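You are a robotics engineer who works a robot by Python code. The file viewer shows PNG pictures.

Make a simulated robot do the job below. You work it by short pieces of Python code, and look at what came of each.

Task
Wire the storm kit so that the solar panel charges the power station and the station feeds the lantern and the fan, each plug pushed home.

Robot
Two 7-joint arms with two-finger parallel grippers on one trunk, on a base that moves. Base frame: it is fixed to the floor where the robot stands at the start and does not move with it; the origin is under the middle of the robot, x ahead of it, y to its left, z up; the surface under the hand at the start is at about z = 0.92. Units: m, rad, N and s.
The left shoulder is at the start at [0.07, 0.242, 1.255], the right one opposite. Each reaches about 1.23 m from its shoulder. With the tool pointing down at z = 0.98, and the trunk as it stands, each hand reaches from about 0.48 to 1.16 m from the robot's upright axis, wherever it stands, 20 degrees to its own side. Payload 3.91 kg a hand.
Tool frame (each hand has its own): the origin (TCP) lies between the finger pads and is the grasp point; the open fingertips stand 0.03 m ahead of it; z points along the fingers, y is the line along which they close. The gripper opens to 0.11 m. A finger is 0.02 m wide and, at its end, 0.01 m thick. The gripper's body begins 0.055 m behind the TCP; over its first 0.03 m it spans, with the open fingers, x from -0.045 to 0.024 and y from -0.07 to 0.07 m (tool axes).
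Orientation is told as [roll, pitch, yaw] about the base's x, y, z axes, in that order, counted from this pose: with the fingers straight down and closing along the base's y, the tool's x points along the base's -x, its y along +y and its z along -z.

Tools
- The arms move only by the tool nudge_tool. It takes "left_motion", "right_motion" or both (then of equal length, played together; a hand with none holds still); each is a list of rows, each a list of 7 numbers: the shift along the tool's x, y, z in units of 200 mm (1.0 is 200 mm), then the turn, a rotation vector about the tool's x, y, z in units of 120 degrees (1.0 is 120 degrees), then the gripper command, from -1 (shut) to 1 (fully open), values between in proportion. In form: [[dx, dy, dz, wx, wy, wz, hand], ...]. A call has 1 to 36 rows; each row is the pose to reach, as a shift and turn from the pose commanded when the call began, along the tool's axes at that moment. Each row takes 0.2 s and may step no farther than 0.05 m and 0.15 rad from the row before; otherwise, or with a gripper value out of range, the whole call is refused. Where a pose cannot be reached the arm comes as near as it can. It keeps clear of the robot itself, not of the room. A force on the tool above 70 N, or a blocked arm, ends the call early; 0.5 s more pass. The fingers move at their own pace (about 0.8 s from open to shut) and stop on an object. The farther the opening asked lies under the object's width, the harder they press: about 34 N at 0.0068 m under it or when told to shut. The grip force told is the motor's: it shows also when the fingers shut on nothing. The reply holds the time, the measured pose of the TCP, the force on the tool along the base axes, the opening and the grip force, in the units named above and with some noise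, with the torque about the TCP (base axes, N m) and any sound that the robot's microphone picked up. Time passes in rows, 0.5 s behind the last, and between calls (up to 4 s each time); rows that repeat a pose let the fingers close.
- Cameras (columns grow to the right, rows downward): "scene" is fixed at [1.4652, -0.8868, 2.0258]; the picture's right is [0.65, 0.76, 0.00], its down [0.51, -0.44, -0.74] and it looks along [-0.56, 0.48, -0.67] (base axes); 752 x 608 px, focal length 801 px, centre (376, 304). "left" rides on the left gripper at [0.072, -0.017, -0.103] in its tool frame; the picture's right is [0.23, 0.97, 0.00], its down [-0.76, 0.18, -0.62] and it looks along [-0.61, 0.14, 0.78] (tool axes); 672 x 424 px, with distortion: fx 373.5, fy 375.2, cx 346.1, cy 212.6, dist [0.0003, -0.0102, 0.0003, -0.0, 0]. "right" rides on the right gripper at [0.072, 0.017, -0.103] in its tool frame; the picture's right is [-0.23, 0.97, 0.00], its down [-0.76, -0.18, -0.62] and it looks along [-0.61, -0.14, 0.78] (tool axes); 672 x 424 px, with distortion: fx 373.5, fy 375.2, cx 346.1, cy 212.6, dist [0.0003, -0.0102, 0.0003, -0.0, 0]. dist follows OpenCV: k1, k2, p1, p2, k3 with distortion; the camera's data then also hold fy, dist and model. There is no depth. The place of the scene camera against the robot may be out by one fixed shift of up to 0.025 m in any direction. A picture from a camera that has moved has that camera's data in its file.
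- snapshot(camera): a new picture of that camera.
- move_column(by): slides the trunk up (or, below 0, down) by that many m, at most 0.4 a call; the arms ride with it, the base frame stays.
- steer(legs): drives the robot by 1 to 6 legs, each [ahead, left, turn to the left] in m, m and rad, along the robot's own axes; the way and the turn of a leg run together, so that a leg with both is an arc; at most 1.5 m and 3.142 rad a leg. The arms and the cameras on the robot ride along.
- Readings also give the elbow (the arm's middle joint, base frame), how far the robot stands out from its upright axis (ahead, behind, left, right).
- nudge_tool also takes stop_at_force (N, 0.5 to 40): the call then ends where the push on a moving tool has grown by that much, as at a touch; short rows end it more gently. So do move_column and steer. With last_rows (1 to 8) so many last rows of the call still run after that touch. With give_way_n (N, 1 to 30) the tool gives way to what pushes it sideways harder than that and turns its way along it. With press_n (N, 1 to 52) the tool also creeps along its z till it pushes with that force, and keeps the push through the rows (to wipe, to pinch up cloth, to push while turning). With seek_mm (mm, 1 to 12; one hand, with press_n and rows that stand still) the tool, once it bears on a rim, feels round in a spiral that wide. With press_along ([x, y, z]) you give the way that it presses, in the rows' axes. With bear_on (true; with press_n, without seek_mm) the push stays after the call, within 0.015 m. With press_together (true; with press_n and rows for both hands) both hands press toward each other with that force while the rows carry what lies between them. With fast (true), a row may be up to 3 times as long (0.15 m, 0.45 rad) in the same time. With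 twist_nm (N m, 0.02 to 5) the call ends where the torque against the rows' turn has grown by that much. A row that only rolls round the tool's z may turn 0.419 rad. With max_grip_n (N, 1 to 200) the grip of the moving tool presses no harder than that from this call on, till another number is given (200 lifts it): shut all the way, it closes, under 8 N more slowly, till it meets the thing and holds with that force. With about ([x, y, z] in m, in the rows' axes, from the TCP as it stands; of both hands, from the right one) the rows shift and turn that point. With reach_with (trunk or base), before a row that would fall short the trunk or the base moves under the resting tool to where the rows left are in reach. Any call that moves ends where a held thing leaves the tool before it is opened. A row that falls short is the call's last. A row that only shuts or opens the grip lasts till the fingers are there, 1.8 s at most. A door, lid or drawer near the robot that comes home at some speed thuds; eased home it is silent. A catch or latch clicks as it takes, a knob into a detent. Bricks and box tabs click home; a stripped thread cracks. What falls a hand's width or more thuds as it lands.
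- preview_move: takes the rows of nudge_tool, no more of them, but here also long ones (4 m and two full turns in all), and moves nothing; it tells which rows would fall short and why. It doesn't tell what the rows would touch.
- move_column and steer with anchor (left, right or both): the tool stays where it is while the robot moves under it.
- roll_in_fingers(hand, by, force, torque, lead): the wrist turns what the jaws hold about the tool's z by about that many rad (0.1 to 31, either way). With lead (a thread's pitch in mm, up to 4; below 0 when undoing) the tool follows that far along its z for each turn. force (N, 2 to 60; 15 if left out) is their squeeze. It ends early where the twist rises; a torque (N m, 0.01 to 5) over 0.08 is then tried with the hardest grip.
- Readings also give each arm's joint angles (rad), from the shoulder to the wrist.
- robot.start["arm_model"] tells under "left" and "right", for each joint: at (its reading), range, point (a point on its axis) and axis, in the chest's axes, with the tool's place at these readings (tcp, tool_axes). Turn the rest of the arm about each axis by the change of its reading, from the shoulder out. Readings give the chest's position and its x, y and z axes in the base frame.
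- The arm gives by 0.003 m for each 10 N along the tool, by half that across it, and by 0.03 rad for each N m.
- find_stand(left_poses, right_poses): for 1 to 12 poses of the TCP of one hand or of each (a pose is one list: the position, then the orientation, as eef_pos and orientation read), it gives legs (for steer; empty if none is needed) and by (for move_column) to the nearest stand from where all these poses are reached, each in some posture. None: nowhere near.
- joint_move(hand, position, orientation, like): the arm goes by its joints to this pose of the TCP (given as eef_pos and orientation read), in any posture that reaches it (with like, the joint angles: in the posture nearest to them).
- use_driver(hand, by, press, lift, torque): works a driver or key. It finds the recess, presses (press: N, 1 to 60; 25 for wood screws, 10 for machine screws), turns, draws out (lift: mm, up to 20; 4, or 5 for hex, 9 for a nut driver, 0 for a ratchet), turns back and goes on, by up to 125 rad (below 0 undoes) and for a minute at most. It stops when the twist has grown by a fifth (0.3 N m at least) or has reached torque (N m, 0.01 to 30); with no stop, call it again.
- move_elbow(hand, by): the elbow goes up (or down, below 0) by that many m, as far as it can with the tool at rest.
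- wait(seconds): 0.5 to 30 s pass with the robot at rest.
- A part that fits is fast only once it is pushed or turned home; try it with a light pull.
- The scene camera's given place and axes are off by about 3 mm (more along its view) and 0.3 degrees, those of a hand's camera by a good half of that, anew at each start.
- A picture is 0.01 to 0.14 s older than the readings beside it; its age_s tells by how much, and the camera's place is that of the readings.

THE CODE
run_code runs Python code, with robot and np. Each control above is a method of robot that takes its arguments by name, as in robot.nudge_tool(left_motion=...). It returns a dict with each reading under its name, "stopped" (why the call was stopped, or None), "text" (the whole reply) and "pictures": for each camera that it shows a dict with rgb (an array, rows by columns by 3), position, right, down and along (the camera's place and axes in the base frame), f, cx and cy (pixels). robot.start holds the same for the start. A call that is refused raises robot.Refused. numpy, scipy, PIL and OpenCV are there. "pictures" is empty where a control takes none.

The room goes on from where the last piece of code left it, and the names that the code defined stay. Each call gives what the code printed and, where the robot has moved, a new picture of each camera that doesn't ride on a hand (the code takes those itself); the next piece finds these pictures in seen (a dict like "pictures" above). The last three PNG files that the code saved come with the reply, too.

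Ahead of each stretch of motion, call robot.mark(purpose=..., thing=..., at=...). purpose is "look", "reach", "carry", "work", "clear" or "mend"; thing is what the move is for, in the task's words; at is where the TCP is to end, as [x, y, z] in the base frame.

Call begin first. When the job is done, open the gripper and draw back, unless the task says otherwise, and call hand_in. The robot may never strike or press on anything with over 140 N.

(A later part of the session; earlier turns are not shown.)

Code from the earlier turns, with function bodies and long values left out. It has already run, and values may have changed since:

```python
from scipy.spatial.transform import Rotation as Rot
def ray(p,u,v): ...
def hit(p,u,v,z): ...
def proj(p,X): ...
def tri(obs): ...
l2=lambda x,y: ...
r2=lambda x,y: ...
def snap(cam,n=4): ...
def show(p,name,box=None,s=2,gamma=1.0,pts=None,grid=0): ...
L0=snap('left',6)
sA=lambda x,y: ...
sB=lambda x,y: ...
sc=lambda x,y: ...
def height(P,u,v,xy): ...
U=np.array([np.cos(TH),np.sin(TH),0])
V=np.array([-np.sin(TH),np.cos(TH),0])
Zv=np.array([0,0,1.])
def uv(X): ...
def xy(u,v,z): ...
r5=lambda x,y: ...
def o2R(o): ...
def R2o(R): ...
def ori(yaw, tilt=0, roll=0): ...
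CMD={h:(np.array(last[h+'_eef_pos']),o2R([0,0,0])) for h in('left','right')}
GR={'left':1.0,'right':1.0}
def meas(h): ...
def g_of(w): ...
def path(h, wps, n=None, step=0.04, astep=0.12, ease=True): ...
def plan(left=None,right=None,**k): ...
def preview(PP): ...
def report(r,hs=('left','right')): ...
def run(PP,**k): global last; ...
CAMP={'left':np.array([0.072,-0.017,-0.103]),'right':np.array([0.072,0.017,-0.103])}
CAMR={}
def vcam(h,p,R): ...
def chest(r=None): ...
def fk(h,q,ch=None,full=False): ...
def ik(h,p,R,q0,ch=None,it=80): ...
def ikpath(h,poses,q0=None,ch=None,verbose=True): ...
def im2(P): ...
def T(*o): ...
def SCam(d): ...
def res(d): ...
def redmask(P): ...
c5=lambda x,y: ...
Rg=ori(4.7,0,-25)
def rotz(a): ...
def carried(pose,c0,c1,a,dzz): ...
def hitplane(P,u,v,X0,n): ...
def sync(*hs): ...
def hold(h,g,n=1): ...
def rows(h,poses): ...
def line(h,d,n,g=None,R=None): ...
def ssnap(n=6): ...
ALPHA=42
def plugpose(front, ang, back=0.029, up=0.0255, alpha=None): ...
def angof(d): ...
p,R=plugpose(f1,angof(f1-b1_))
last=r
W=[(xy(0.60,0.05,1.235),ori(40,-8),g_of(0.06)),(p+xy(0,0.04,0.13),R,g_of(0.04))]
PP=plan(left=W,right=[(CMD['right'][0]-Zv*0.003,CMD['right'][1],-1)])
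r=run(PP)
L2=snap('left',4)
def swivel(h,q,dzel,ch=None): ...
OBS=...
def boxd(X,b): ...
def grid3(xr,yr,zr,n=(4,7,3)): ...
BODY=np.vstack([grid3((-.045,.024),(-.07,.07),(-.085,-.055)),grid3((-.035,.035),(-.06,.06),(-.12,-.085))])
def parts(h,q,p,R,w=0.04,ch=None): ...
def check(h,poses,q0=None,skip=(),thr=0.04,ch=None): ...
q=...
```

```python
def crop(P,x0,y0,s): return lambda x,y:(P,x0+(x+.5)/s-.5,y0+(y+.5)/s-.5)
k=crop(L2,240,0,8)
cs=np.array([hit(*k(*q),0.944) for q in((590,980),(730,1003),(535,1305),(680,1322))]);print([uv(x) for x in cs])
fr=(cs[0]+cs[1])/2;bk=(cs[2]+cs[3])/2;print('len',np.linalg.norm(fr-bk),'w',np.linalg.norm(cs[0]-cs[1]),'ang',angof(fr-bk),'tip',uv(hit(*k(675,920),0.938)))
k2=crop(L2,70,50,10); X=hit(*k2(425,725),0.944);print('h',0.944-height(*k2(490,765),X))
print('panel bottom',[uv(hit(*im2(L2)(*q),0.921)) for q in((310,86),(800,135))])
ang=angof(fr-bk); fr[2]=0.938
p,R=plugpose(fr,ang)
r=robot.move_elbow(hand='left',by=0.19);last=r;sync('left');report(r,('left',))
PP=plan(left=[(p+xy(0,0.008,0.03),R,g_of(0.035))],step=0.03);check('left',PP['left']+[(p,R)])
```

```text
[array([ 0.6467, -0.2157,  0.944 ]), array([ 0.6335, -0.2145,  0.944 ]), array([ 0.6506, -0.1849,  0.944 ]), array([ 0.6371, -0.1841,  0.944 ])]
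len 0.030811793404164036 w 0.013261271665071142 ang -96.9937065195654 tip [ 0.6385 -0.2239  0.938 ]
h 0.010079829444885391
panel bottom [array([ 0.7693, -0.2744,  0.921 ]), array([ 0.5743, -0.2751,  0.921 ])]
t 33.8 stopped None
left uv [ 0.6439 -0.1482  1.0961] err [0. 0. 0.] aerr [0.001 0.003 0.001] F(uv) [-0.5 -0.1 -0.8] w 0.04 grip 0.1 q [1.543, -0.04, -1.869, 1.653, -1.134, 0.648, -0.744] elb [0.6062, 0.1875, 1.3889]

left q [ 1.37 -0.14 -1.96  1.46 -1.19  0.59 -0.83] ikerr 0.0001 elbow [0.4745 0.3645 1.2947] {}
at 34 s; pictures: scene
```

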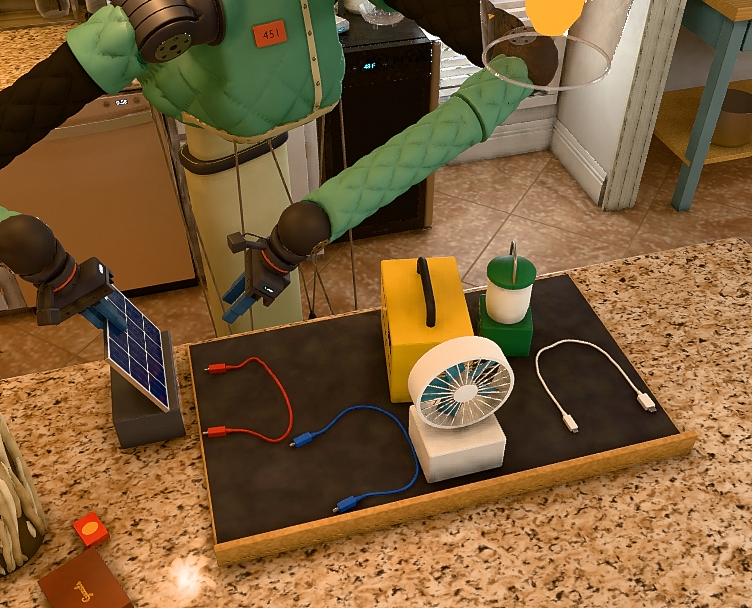

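```python
r=run(PP)
L3=snap('left',4);show(L3,'l.png',gamma=0.7,pts=proj(L3,list(cs)))
show(L3,'l2.png',(250,30,420,230),6,0.7,pts=proj(L3,list(cs)),grid=10)
```

```text
t 35.4 stopped None
left uv [ 0.6431 -0.1791  0.9911] err [-0.9 -0.5 -2.4] aerr [-0.003  0.006 -0.003] F(uv) [ 0.6 -0.4 -0.3] w 0.0361 grip 0.1 q [1.414, -0.113, -1.944, 1.538, -1.204, 0.583, -0.775] elb [0.5974, 0.1472, 1.3166]
left joints allow a turn about the tool's z of: [2.269, -4.887]
at 35 s; pictures: scene, l.png, l2.png
```

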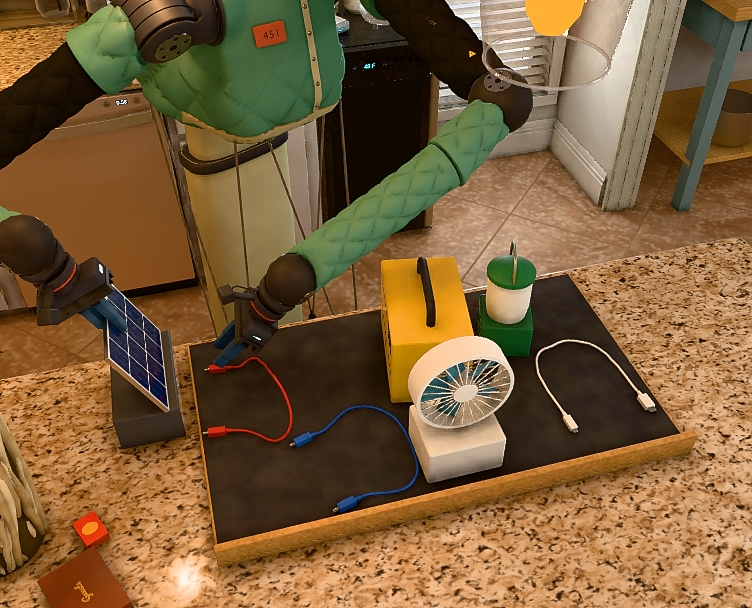

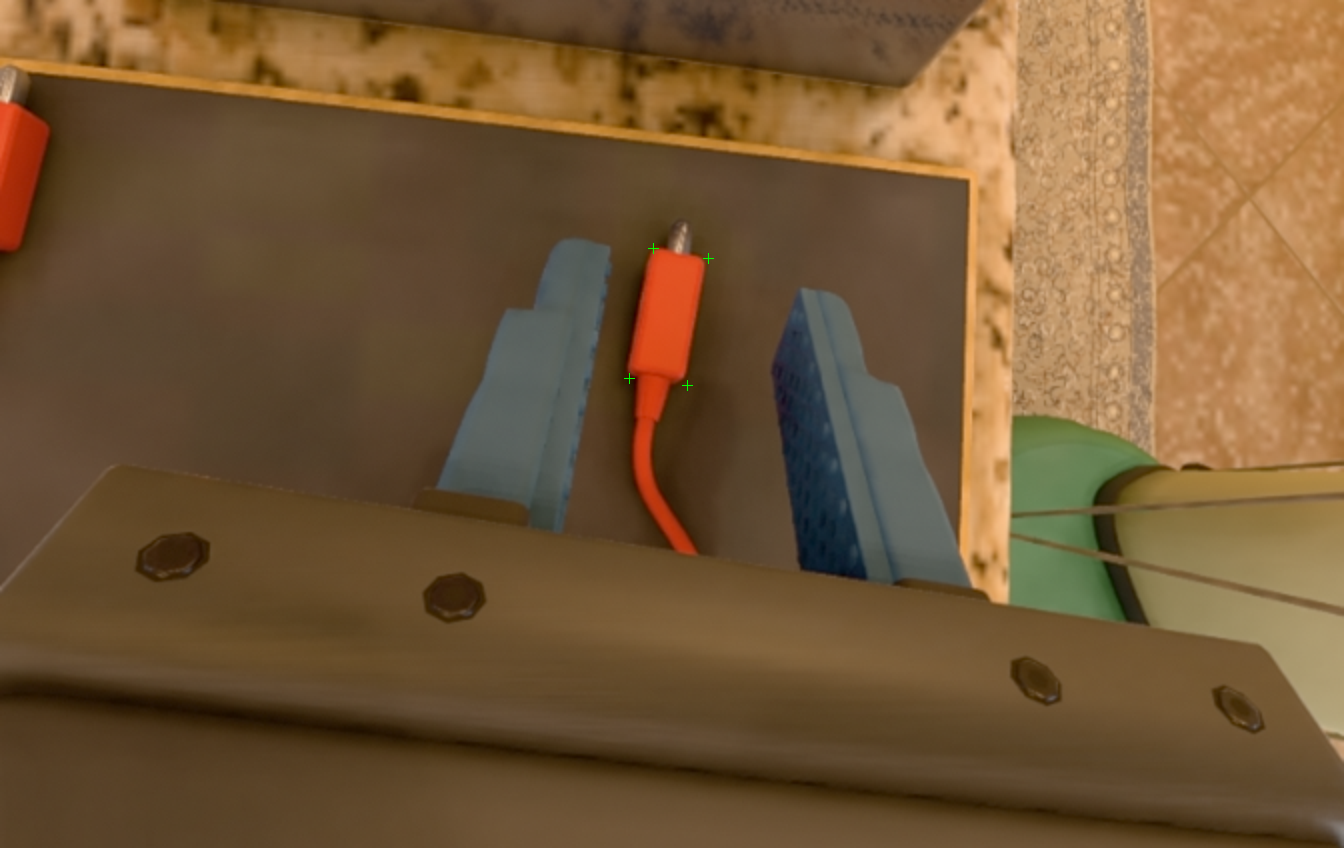

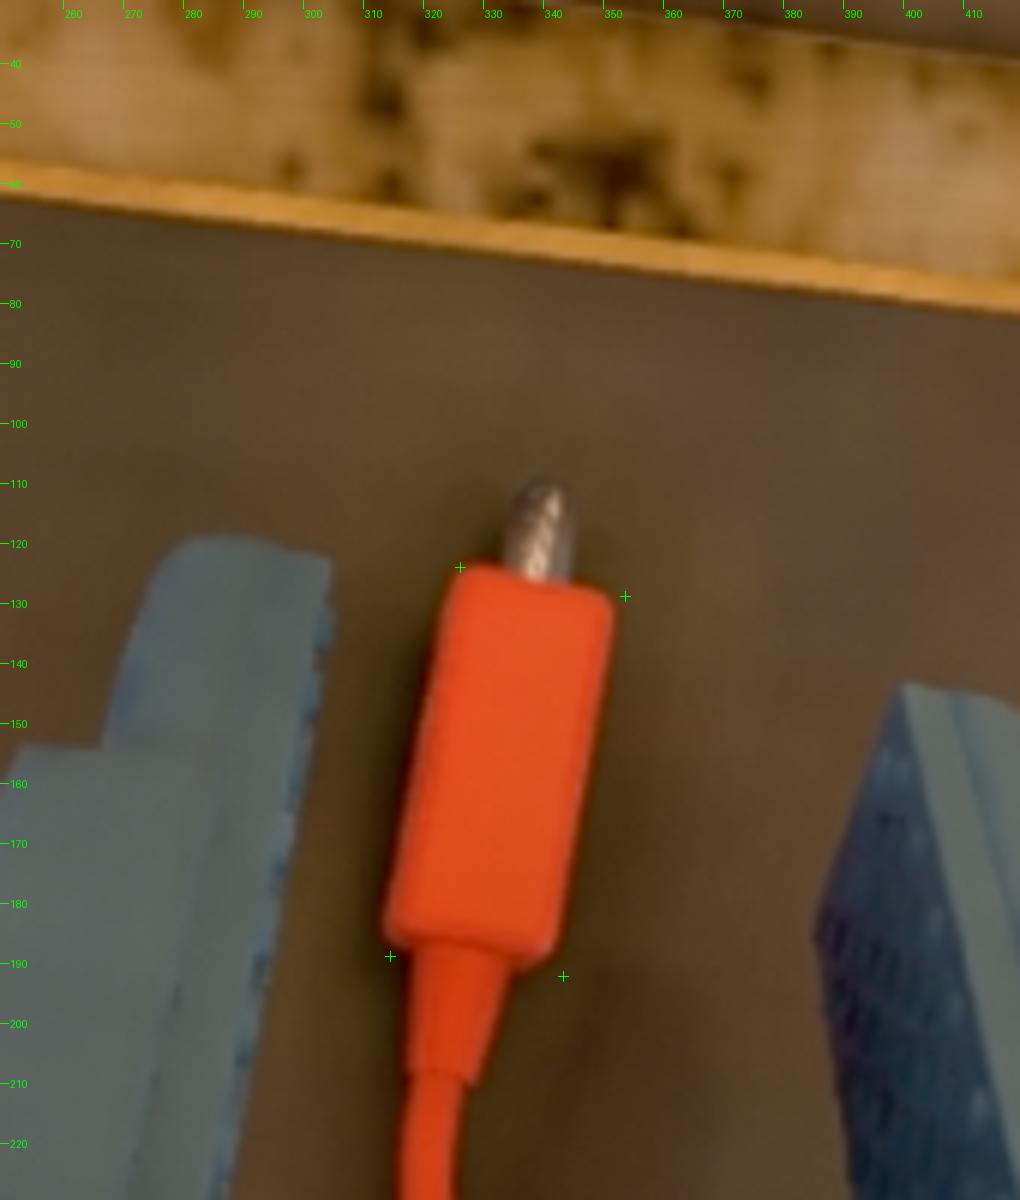

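```python
k3=crop(L3,250,30,6)
print('mat corner',T(im2(L2)(838,198),im2(L3)(969,180)),'spot',T(k(733,628),k3(612,168)),'panel corner',T(im2(L2)(800,135),im2(L3)(905,87)),'red2 corner',T(k2(570,385),im2(L3)(49,127)),T(k2(490,765),im2(L3)(18,250)))
def toolcam(h): return dict(position=CAMP[h],right=CAMR[h][:,0],down=CAMR[h][:,1],along=CAMR[h][:,2],f=373.5,fy=375.2,cx=346.1,cy=212.6,dist=L0['dist'])
TL=toolcam('left');w=0.035
print(proj(TL,[[.01,-w/2,.03],[.01,w/2,.03],[-.01,w/2,.03]]),[k3(*q)[1:] for q in((330,560),(902,683),(815,935))])
w=0.11
print(proj(TL,[[.01,-w/2,.03],[-.01,-w/2,.03],[.01,w/2,.03],[-.01,w/2,.03]]),np.array([(409,203),(410,298),(975,327),(935,400)])/2)
cs=np.array([hit(*k3(*q),0.944) for q in((455,560),(617,590),(380,940),(555,968))]);print([uv(x) for x in cs])
fr=(cs[0]+cs[1])/2;bk=(cs[2]+cs[3])/2;print('len',np.linalg.norm(fr-bk),'w',np.linalg.norm(cs[0]-cs[1]),'ang',angof(fr-bk),'tip',uv(hit(*k3(547,478),0.938)))
```

```text
mat corner (array([ 0.5605, -0.2459,  0.9313]), [0.0002, 0.0002]) spot (array([ 0.6321, -0.2615,  0.918 ]), [0.0002, 0.0002]) panel corner (array([ 0.5734, -0.2771,  0.9175]), [0.0003, 0.0003]) red2 corner (array([ 0.7806, -0.2325,  0.9366]), [0.0006, 0.0006]) (array([ 0.7846, -0.2049,  0.9357]), [0.0006, 0.0006])
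[[306.1287 119.3847]
 [393.3176 138.3318]
 [379.1376 179.6368]] [(304.5833333333333, 122.91666666666667), (399.91666666666663, 143.41666666666669), (385.41666666666663, 185.41666666666666)]
[[205.8366  97.6432]
 [205.7595 145.0129]
 [480.4737 157.3009]
 [460.4027 195.8904]] [[204.5 101.5]
 [205.  149. ]
 [487.5 163.5]
 [467.5 200. ]]
[array([ 0.6472, -0.2162,  0.944 ]), array([ 0.6342, -0.215 ,  0.944 ]), array([ 0.6515, -0.1861,  0.944 ]), array([ 0.6378, -0.1848,  0.944 ])]
len 0.03039161329198925 w 0.012993676840001899 ang -97.49801788784889 tip [ 0.6395 -0.2254  0.938 ]
at 35 s; pictures: none, as the robot has not moved
```

```python
CORR={'left':np.array([0,-0.0014,0])-0.0014*CAMR['left'][:,1],'right':np.zeros(3)}
def fix(P,h):
    Q=dict(P); M=np.stack([P['right'],P['down'],P['along']],1)@CAMR[h].T; Q['position']=P['position']+M@CORR[h]; return Q
def hsnap(h,n=4): return fix(snap(h,n),h)
def tool_of(P,h):
    M=np.stack([P['right'],P['down'],P['along']],1)@CAMR[h].T; u_,s_,vt=np.linalg.svd(M);M=u_@vt
    return P['position']-M@(CAMP[h]+CORR[h]),M
L2=fix(L2,'left');L3=fix(L3,'left');k3=crop(L3,250,30,6);k=crop(L2,240,0,8)
cs=np.array([hit(*k3(*q),0.9435) for q in((455,560),(617,590),(380,940),(555,968))])
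fr=(cs[0]+cs[1])/2;bk=(cs[2]+cs[3])/2;ang=angof(fr-bk);fr[2]=0.9375
print('tool',uv(tool_of(L3,'left')[0]),uv(meas('left')[0]))
p,R=plugpose(fr,ang,back=0.0295,up=0.0245);print(uv(p),ang)
sync('left')
PP=plan(left=[(p,R,g_of(0.028))],step=0.012)
r=run(PP,stop_at_force=4)
L4=hsnap('left',3);show(L4,'l2.png',(250,30,420,230),6,0.7,pts=proj(L4,list(cs)),grid=10)
```

```text
tool [ 0.6435 -0.1783  0.9901] [ 0.6431 -0.1791  0.9911]
[ 0.646  -0.1881  0.962 ] -97.49801788784899
t 37.3 stopped None
left uv [ 0.6457 -0.1852  0.9631] err [1.  2.7 1.1] aerr [-0.001  0.008  0.004] F(uv) [0.1 0.6 0.1] w 0.0282 grip 0.1 q [1.367, -0.131, -1.951, 1.487, -1.206, 0.588, -0.813] elb [0.5861, 0.1374, 1.2935]
left joints allow a turn about the tool's z of: [2.094, -4.887]
at 37 s; pictures: scene, l2.png
```

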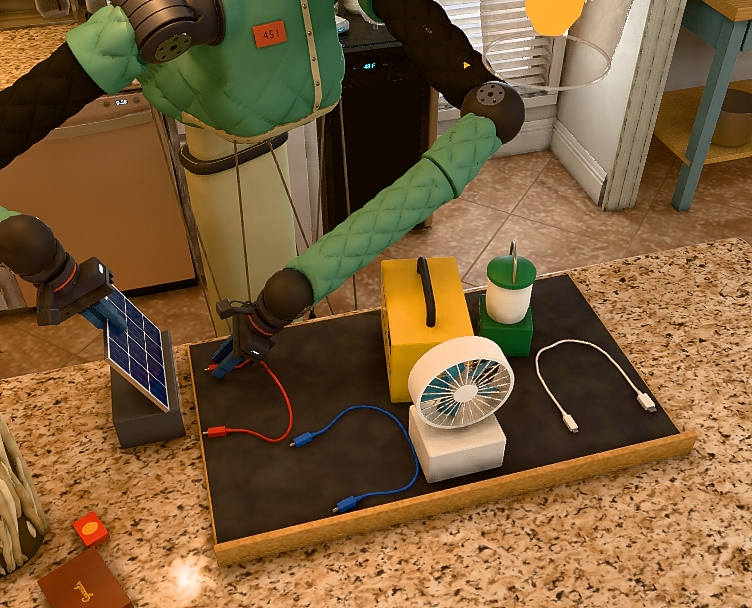

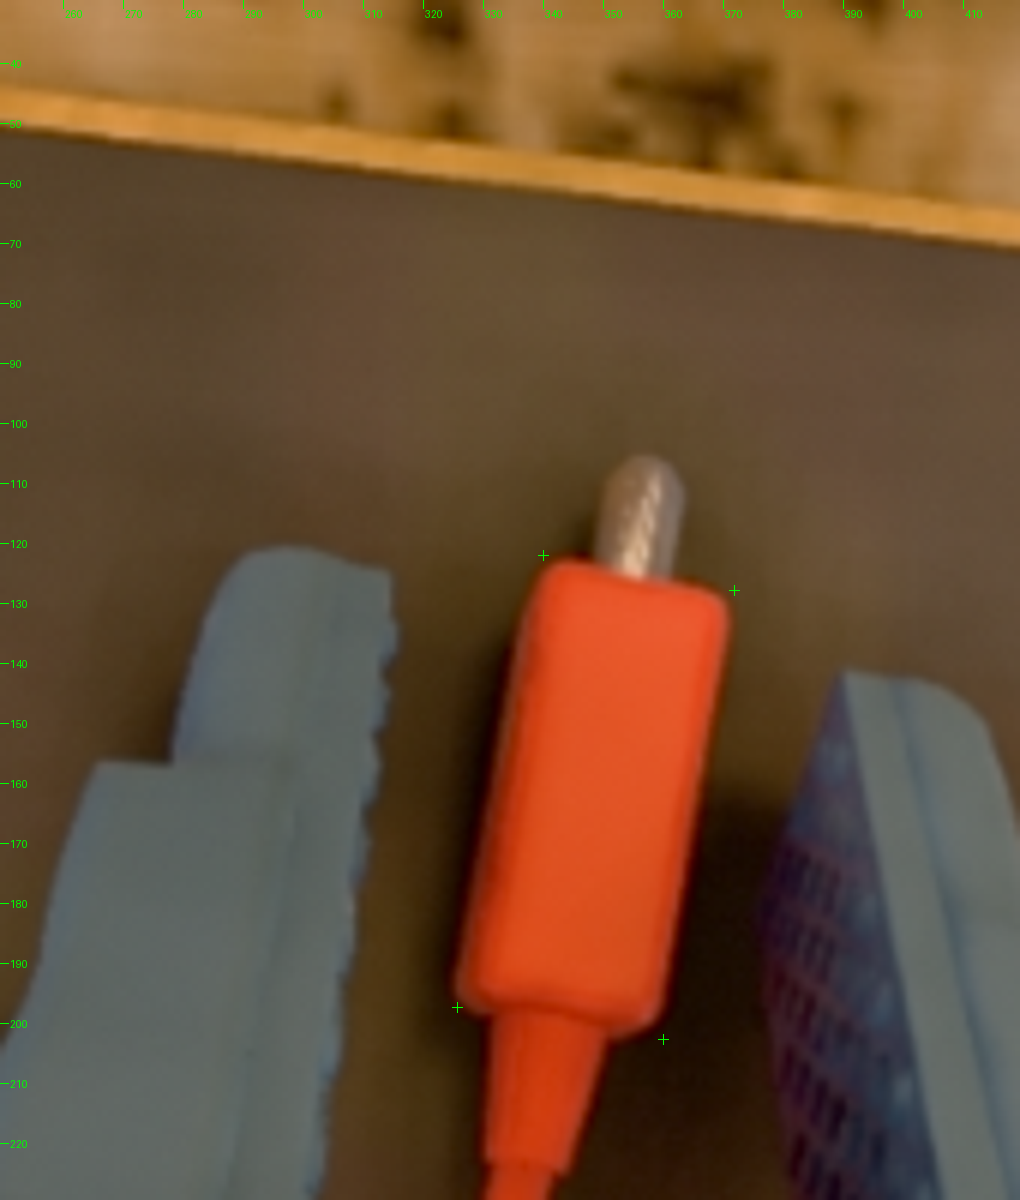

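```python
print(hit(*im2(L2)(310,86),0.919)@V,hit(*im2(L2)(800,135),0.919)@V)
SOCK=hitplane(*k(332,275),xy(0,-0.2762,0),V);print('socket',uv(SOCK))
pc=CMD['left'][0]+xy(0,-0.0005,-0.0012)
r=run({'left':[(pc,R,g_of(0.02)),(pc,R,-1)]})
L5=hsnap('left',4);pt,Rt=tool_of(L5,'left');print(uv(pt))
show(L5,'l2.png',(290,70,420,230),7,0.7,grid=10)
```

```text
-0.27695653526587677 -0.27767280814392914
socket [ 0.6743 -0.2762  0.9545]
t 38.0 stopped None
left uv [ 0.6466 -0.1881  0.9618] err [0.8 0.1 1. ] aerr [0.001 0.004 0.003] F(uv) [-0.4  0.1  0.6] w 0.0116 grip 33.5 q [1.368, -0.136, -1.955, 1.484, -1.21, 0.586, -0.81] elb [0.5885, 0.1336, 1.2965]
left joints allow a turn about the tool's z of: [2.094, -4.712]
[ 0.6476 -0.1864  0.9606]
at 38 s; pictures: scene, l2.png
```

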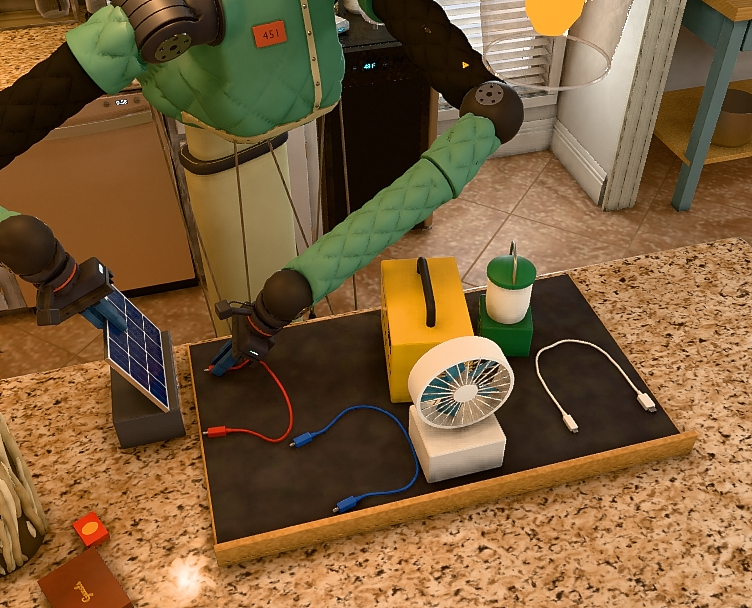

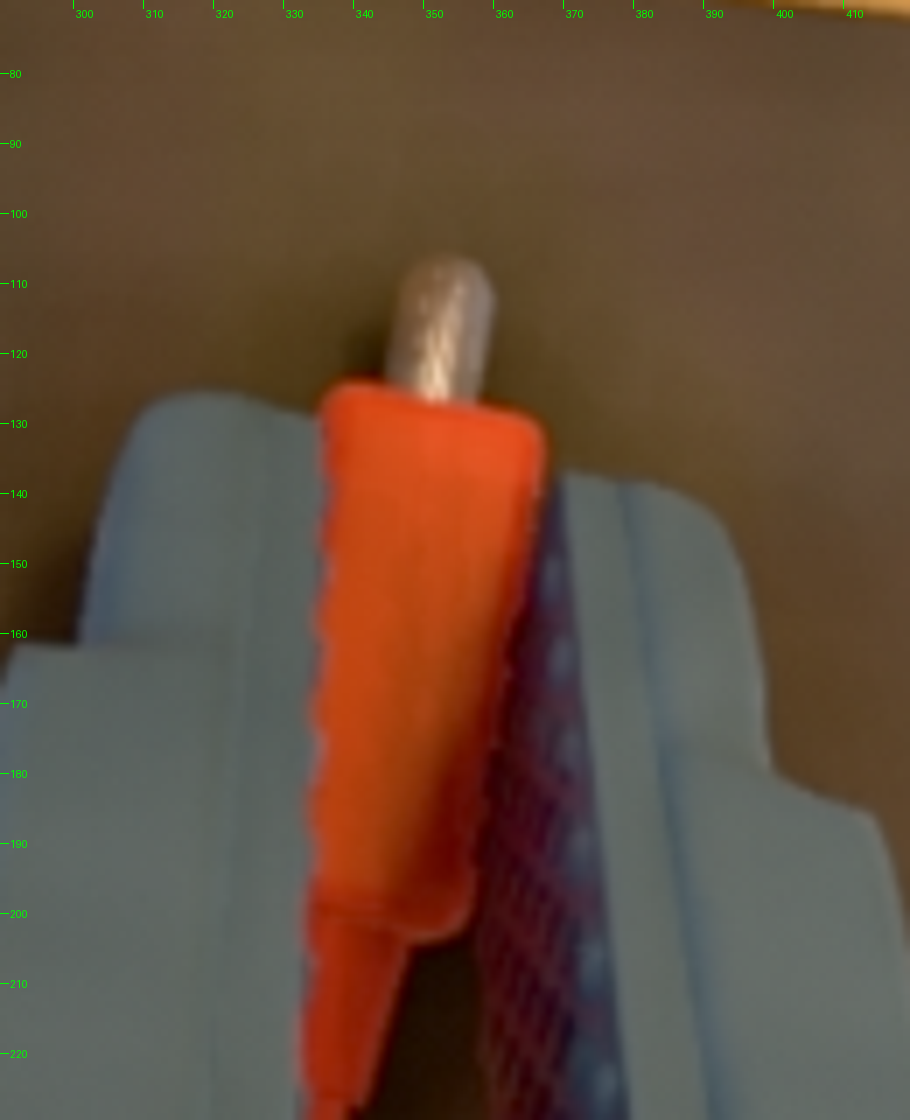

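```python
tipw=hit(L5,353.3,105.7,0.9375); TIP=Rt.T@(tipw-pt); print('tip tool',TIP,uv(tipw))
def dirv(a): return xy(np.cos(np.radians(a)),np.sin(np.radians(a)),0)
SA=-89.8
Rs=ori(SA+180,-ALPHA); S_=xy(0.6743,-0.277,0.9525)
goal=S_-dirv(SA)*0.012-Rs@TIP
robot.mark(purpose='carry',thing='red plug to the solar panel OUT socket',at=list(goal))
CMD['left']=(pt,CMD['left'][1])
r=run(plan(left=[(pt+xy(0.006,-0.004,0.013),R,-1),(goal,Rs,-1)],step=0.016))
L6=hsnap('left',6);pt,Rt=tool_of(L6,'left');print(uv(pt+Rt@TIP))
show(L6,'l.png',gamma=0.7)
show(L6,'l2.png',(290,10,420,170),8,0.7,grid=10,pts=proj(L6,[pt+Rt@TIP,S_]))
```

```text
tip tool [ 0.015  -0.0013  0.0447] [ 0.6434 -0.2273  0.9375]
t 39.6 stopped None
left uv [ 0.6716 -0.2231  0.9761] err [-0.8  1.3  0.4] aerr [-0.004 -0.001  0.005] F(uv) [ 0.1  0.2 -0.3] w 0.0116 grip 34.2 q [1.433, -0.216, -1.997, 1.44, -1.234, 0.482, -0.614] elb [0.5839, 0.0946, 1.3244]
left joints allow a turn about the tool's z of: [2.443, -4.363]
[ 0.6744 -0.2641  0.9526]
at 40 s; pictures: scene, l.png, l2.png
```

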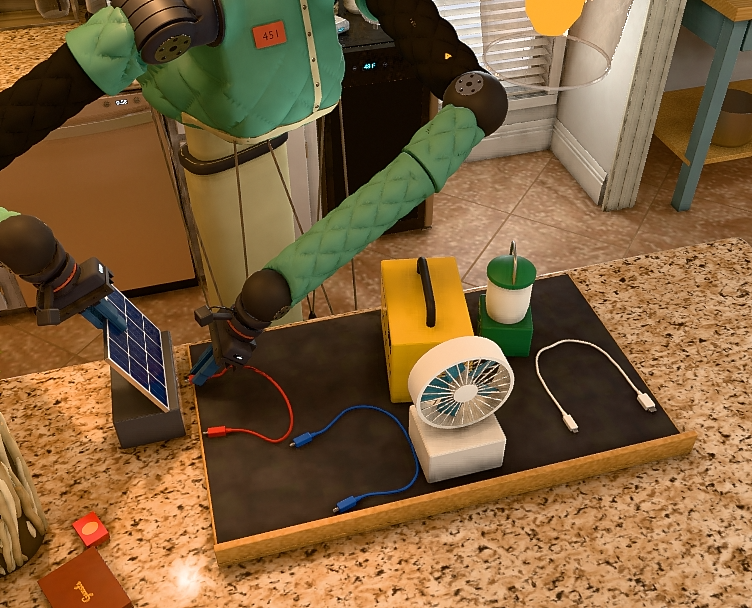

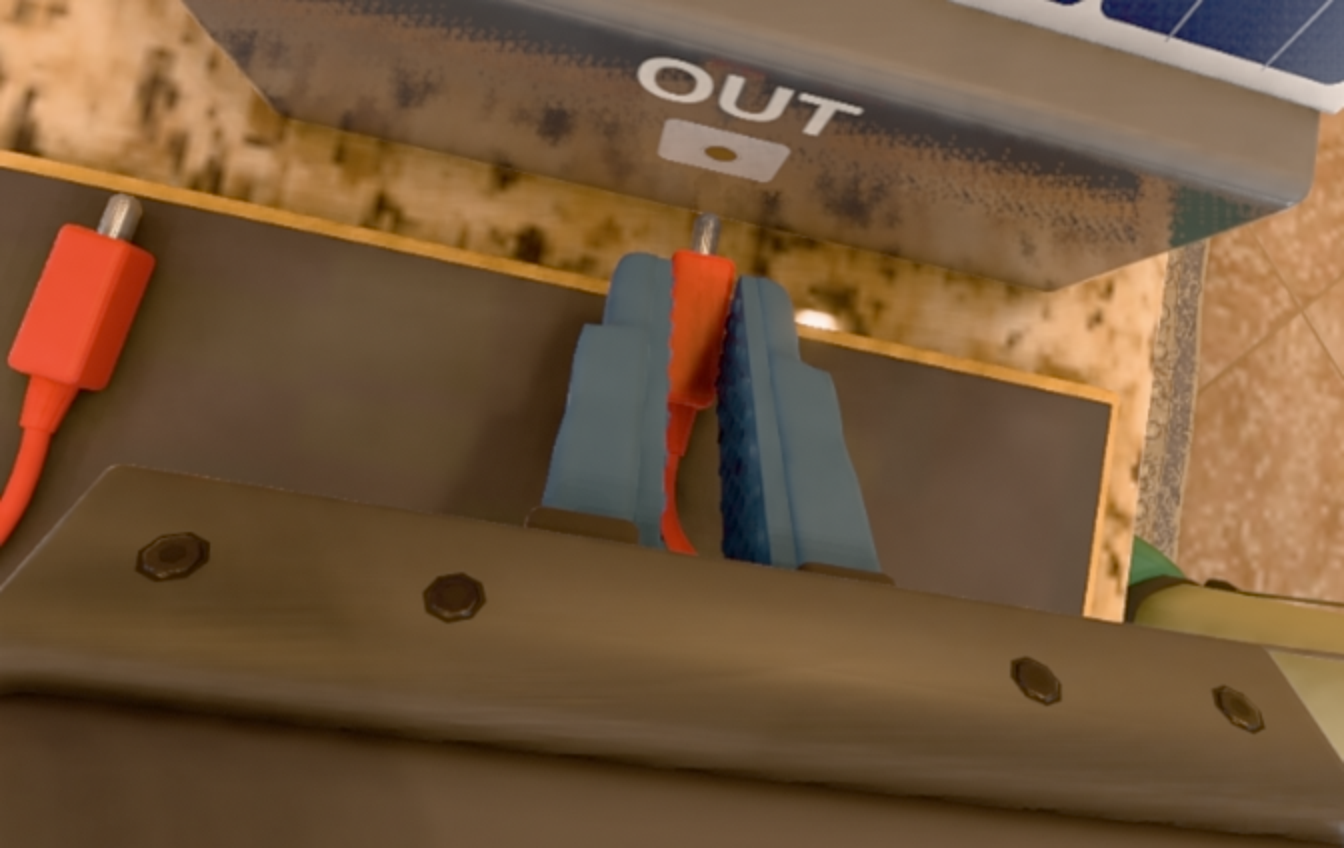

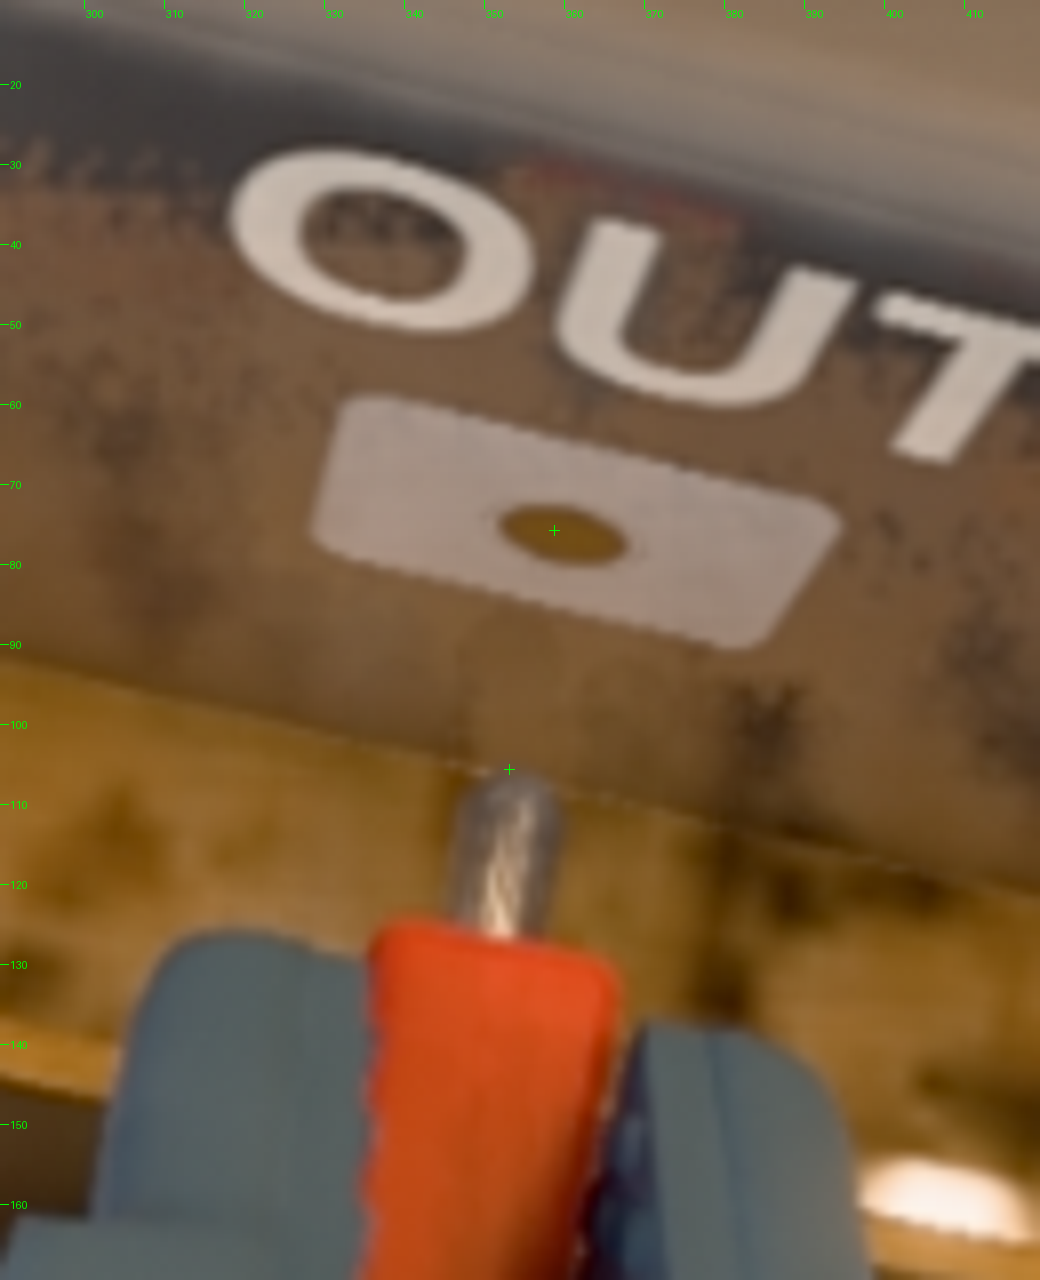

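```python
k6=crop(L6,290,10,8)
print('sock',T(k(332,275),k6(563,535)),T(k(188,203),k6(343,393)),T(k(476,232),k6(848,510)))
e1,e2=[hit(*im2(L6)(*q),0.919) for q in((285,118),(1050,291))];print(uv(e1),uv(e2),angof(e1-e2))
nrm=np.cross(Zv,e1-e2);nrm/=np.linalg.norm(nrm)
print('sock on face',uv(hitplane(*k6(563,535),e1,nrm)))
zt=(pt+Rt@TIP)[2]
print('plug edge',angof(hit(*im2(L6)(735,266),zt+.005)-hit(*im2(L6)(713,400),zt+.005)),'front',angof(hit(*k6(400,917),zt+.006)-hit(*k6(595,952),zt+.006)),'barrel',angof(hit(*k6(512,800),zt)-hit(*k6(500,935),zt)),'tool',angof(Rt[:,2]))
print('tip',uv(hit(*k6(516,771),zt)))
```

```text
sock (array([ 0.6743, -0.275 ,  0.9567]), [0.0, 0.0]) (array([ 0.6866, -0.2766,  0.9628]), [0.0001, 0.0001]) (array([ 0.6618, -0.2757,  0.9653]), [0.0001, 0.0001])
[ 0.7726 -0.2757  0.919 ] [ 0.5751 -0.2766  0.919 ] 0.2593779510789008
sock on face [ 0.674  -0.2762  0.9541]
plug edge -89.332902302467 front 2.4479703423744112 barrel -84.92805306999706 tool -89.48701353926766
tip [ 0.674  -0.264   0.9526]
at 40 s; pictures: none, as the robot has not moved
```

```python
SOCK=xy(0.6741,-0.2762,0.954); d=dirv(SA)
def where(h,n=3):
    P=hsnap(h,n); return (P,)+tool_of(P,h)
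def rel(h,P=None):
    pt,Rt=tool_of(P or hsnap(h,3),h); e=pt+Rt@TIP-SOCK; s=np.cross(Zv,d)
    print('tip rel: depth %.1f lat %.1f up %.1f mm'%(e@d*1e3,e@s*1e3,e[2]*1e3)); return e
robot.mark(purpose='work',thing='red plug into the solar panel OUT socket',at=list(SOCK+d*0.0105-Rt@TIP))
CMD['left']=(pt,CMD['left'][1])
g0=SOCK-d*0.004-Rt@TIP
seq=[(pt+(g0-pt)*t,CMD['left'][1],-1) for t in(.5,1)]+[(g0+d*x,CMD['left'][1],-1) for x in np.arange(0.002,0.0185,0.002)]
r=run({'left':seq},stop_at_force=9);print('right F',uv(r['right_force']))
L7=hsnap('left',3);rel('left',L7);show(L7,'l2.png',(290,50,420,210),7,0.7,grid=10)
```

```text
t 41.5 stopped stopped in row 7 (left hand): the force on the tool changed by as much as was asked; the commanded pose now lies on the row's line, as far along as the tool got
left uv [ 0.6714 -0.2351  0.9788] err [0. 0. 0.] aerr [0. 0. 0.] F(uv) [-0.1  0.3  0.3] w 0.0116 grip 34.1 q [1.435, -0.236, -1.998, 1.431, -1.239, 0.478, -0.6] elb [0.5804, 0.0852, 1.3232]
left joints allow a turn about the tool's z of: [2.443, -4.189] | stopped in row 7 (left hand): the force on the tool changed by as much as was asked; the commanded pose now lies on the row's line, as far along as the tool got
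right F [  0.0426  -0.0905 -11.3   ]
tip rel: depth -0.6 lat -1.1 up 0.7 mm
at 42 s; pictures: scene, l2.png
```

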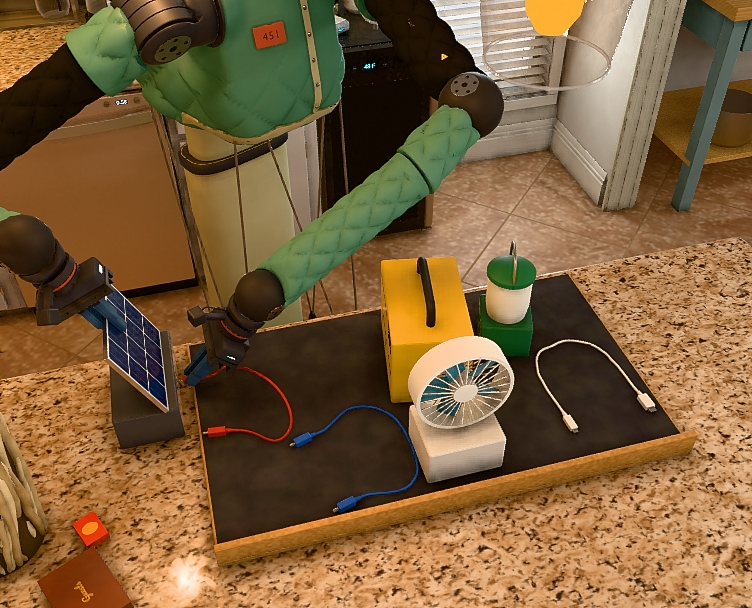

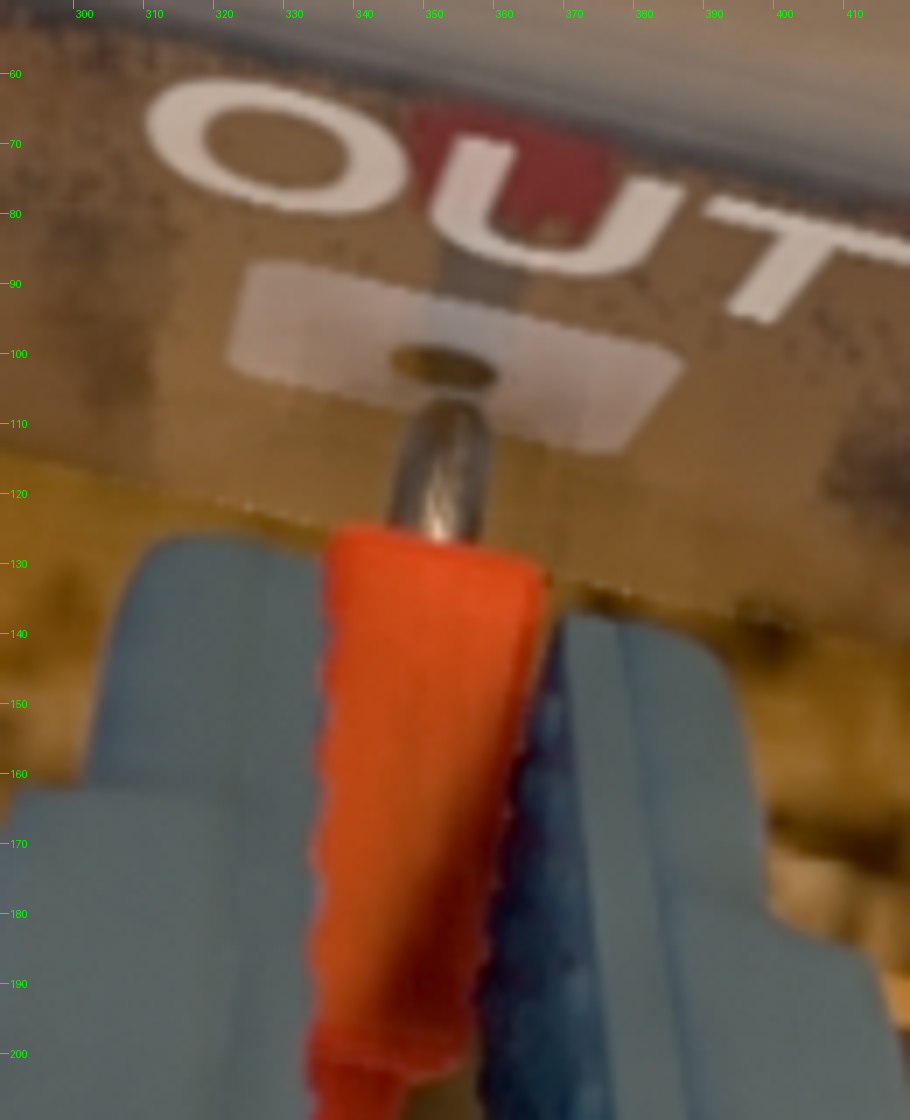

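```python
k7=crop(L7,290,50,7)
print('tri',T(k(332,275),k6(563,535),k7(443,367)),T(k6(563,535),k7(443,367)))
show(L7,'l.png',gamma=0.7)
e=[hit(*k7(*q),0.919) for q in((220,505),(615,590))];print([uv(x) for x in e])
for vv in(-0.275,-0.276,-0.277,-0.278):
    print(vv,uv(hitplane(*k7(443,367),xy(0,vv,0),V)),'plate',[round(hitplane(*k7(*q),xy(0,vv,0),V)[2],4) for q in((465,302),(425,412))])
pt,Rt=tool_of(L7,'left');print(uv(pt+Rt@TIP),uv(L7['position']))
print('tip ray',[uv(hit(*k7(447,398),z)) for z in(0.948,0.951,0.954,0.957)])
```

```text
tri (array([ 0.6739, -0.2765,  0.9544]), [0.0005, 0.0004, 0.0008]) (array([ 0.672 , -0.2832,  0.9385]), [0.0003, 0.0003])
[array([ 0.6838, -0.2771,  0.919 ]), array([ 0.6542, -0.2772,  0.919 ])]
-0.275 [ 0.6741 -0.275   0.9602] plate [np.float64(0.97), np.float64(0.9525)]
-0.276 [ 0.6738 -0.276   0.9576] plate [np.float64(0.9675), np.float64(0.9497)]
-0.277 [ 0.6735 -0.277   0.9549] plate [np.float64(0.9651), np.float64(0.9469)]
-0.278 [ 0.6732 -0.278   0.9523] plate [np.float64(0.9626), np.float64(0.9442)]
[ 0.673  -0.2756  0.9547] [ 0.6895 -0.2202  1.1044]
tip ray [array([ 0.6722, -0.2778,  0.948 ]), array([ 0.6725, -0.2767,  0.951 ]), array([ 0.6728, -0.2756,  0.954 ]), array([ 0.6732, -0.2745,  0.957 ])]
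at 42 s; pictures: l.png
```

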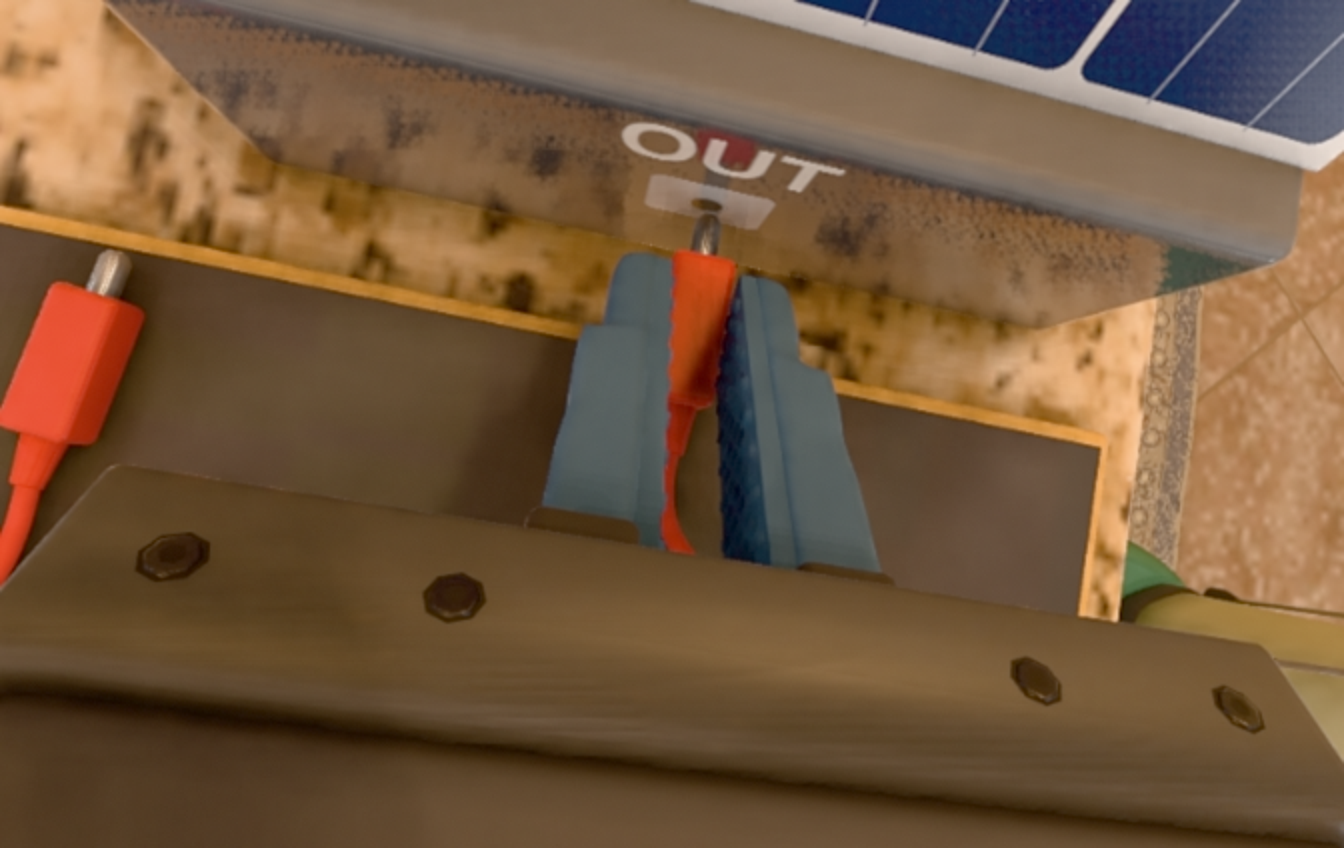

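```python
def still(h,n=2,g=None): return [[0,0,0,0,0,0,GR[h] if g is None else g]]*n
def press(h,dirw,n,rows_=2,**k):
    global last
    r=robot.nudge_tool(**{h+'_motion':still(h,rows_)},press_n=n,press_along=[float(x) for x in CMD[h][1].T@dirw],**k); last=r; sync(h); report(r,(h,)); return r
robot.mark(purpose='work',thing='solar panel held down for the plug',at=list(meas('right')[0]))
r=press('right',-Zv,8,bear_on=True)
robot.mark(purpose='work',thing='red plug into the solar panel OUT socket',at=list(SOCK+d*0.0105-Rt@TIP))
r=press('left',d,16,seek_mm=4);print('right F',uv(r['right_force']))
L8=hsnap('left',3);rel('left',L8);show(L8,'l2.png',(290,50,420,210),7,0.7,grid=10)
```

```text
t 42.2 stopped None
right uv [ 0.6724 -0.3586  1.1311] err [0. 0. 0.] aerr [0.003 0.001 0.003] F(uv) [ 1.7 -1.5 -6. ] w 0.0088 grip 34.1 q [-0.616, 0.991, 0.775, 2.147, -1.571, 1.611, 0.641] elb [-0.0686, -0.7083, 1.1759]
right joints allow a turn about the tool's z of: [2.269, -3.491]
t 49.0 stopped stopped in row 2 (left hand): it sank and bears again, or is held from two sides; the commanded pose is now the measured one
left uv [ 0.6733 -0.242   0.9807] err [0. 0. 0.] aerr [0. 0. 0.] F(uv) [ 0.3  2.4 -0.5] w 0.0116 grip 34.0 q [1.473, -0.279, -2.016, 1.403, -1.232, 0.543, -0.543] elb [0.5801, 0.063, 1.3477]
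left joints allow a turn about the tool's z of: [2.443, -3.84] | the left tool went since the first touch: [-0.0013, -0.0062, 0.0021] | stopped in row 2 (left hand): it sank and bears again, or is held from two sides; the commanded pose is now the measured one
right F [ 2.0278 -5.0138 -4.5   ]
tip rel: depth 3.9 lat 1.4 up -0.3 mm
at 49 s; pictures: scene, l2.png
```

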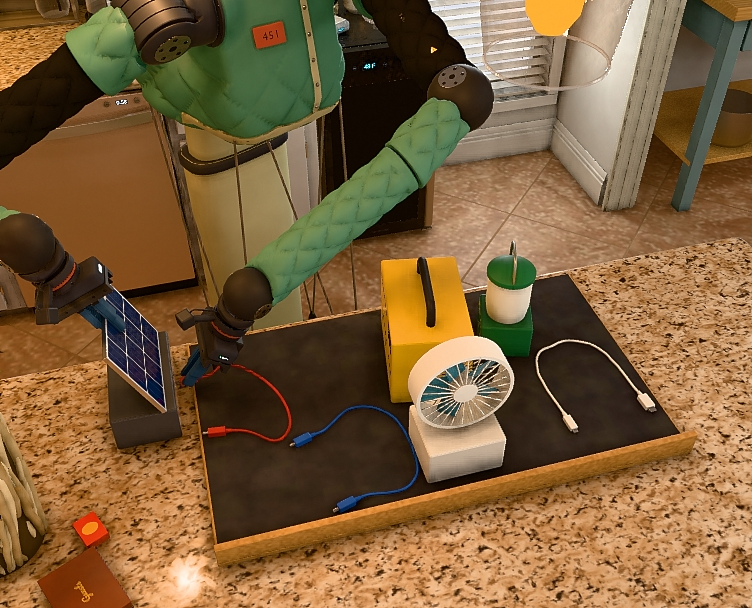

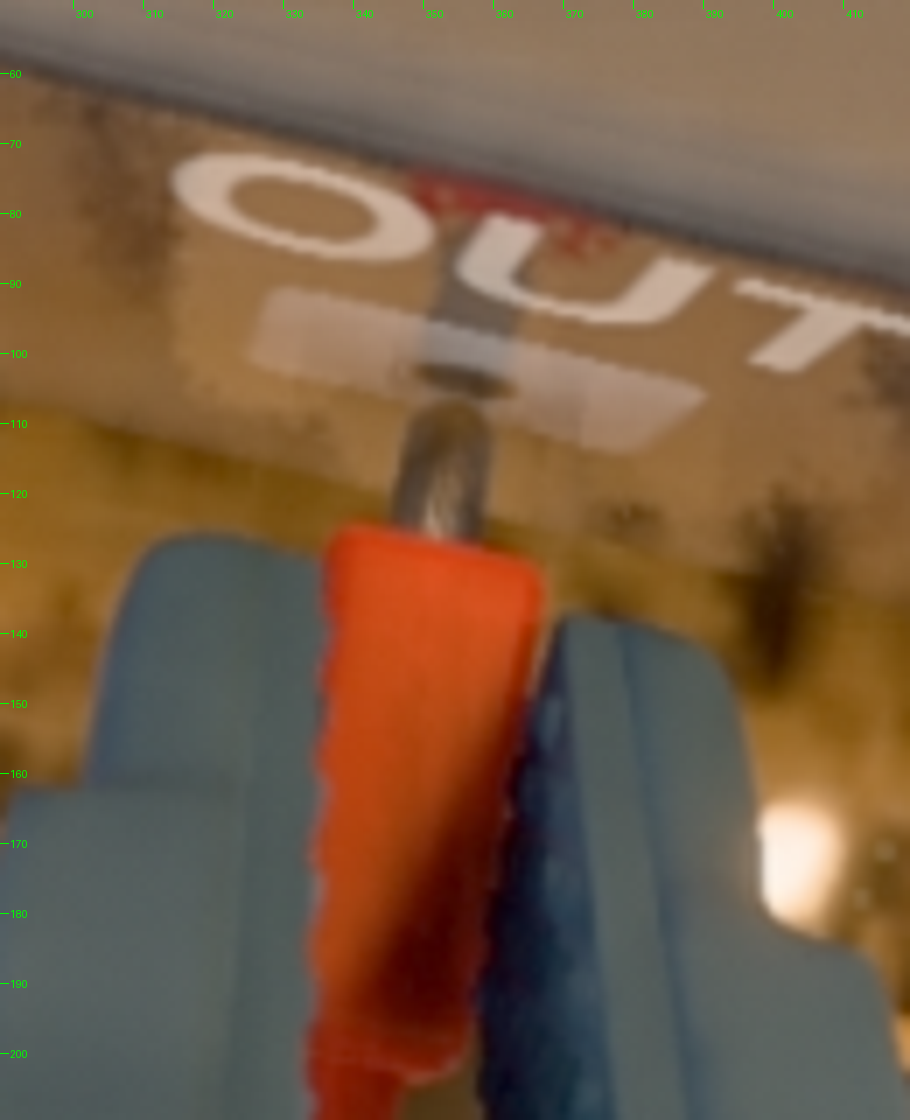

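```python
pt,Rt=tool_of(L8,'left');print('rot dev',uv(Rot.from_matrix(Rt@Rs.T).as_rotvec()),'right torque',uv(last['right_ft_torque']),'tip',uv(pt+Rt@TIP))
print('right rot dev',uv(Rot.from_matrix(meas('right')[1]@(rotz(-184.7)@Rg).T).as_rotvec()))
tipg=pt+Rt@TIP-d*0.003+Zv*0.004
robot.mark(purpose='mend',thing='red plug missed the panel socket',at=list(tipg-Rs@TIP))
CMD['left']=(pt,Rt)
r=run(plan(left=[(tipg-Rs@TIP,Rs,-1)],right=[(CMD['right'][0]+xy(0,-0.002,-0.003),CMD['right'][1],-1)],n=3))
print('right torque',uv(last['right_ft_torque']))
r=press('right',-Zv,10,rows_=5,bear_on=True);print('right torque',uv(last['right_ft_torque']))
L9=hsnap('left',4);rel('left',L9);show(L9,'l2.png',(290,50,420,210),7,0.7,grid=10);show(L9,'l.png',gamma=0.7)
```

```text
rot dev [0.0868 0.0238 0.0047] right torque [-0.7116 -0.0144  0.02  ] tip [ 0.6755 -0.2801  0.9537]
right rot dev [-0.0063  0.001   0.0022]
t 50.1 stopped None
left uv [ 0.6718 -0.2369  0.9816] err [-2.5  0.2  0.7] aerr [-0.004  0.003 -0.003] F(uv) [-0.7  0.2 -0.5] w 0.0116 grip 34.6 q [1.428, -0.236, -1.986, 1.424, -1.237, 0.494, -0.609] elb [0.5829, 0.0836, 1.3252]
right uv [ 0.675  -0.3603  1.13  ] err [ 2.5 -0.9  1.9] aerr [-0.006 -0.001  0.002] F(uv) [-0.5 -5.3  1.4] w 0.0088 grip 34.2 q [-0.618, 0.993, 0.778, 2.143, -1.574, 1.616, 0.637] elb [-0.0657, -0.7101, 1.1753]
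left joints allow a turn about the tool's z of: [2.443, -4.189] | right joints allow a turn about the tool's z of: [2.269, -3.491]
right torque [-0.4013  0.0543  0.09  ]
t 51.2 stopped None
right uv [ 0.6749 -0.3604  1.13  ] err [0. 0. 0.] aerr [-0.006 -0.001  0.002] F(uv) [ 2.1 -4.5 -1.5] w 0.0088 grip 34.3 q [-0.618, 0.991, 0.78, 2.145, -1.574, 1.618, 0.637] elb [-0.0688, -0.7101, 1.1717]
right joints allow a turn about the tool's z of: [2.269, -3.491]
right torque [-0.3673 -0.0181  0.03  ]
tip rel: depth 1.3 lat -0.1 up 3.0 mm
at 51 s; pictures: scene, l2.png, l.png
```

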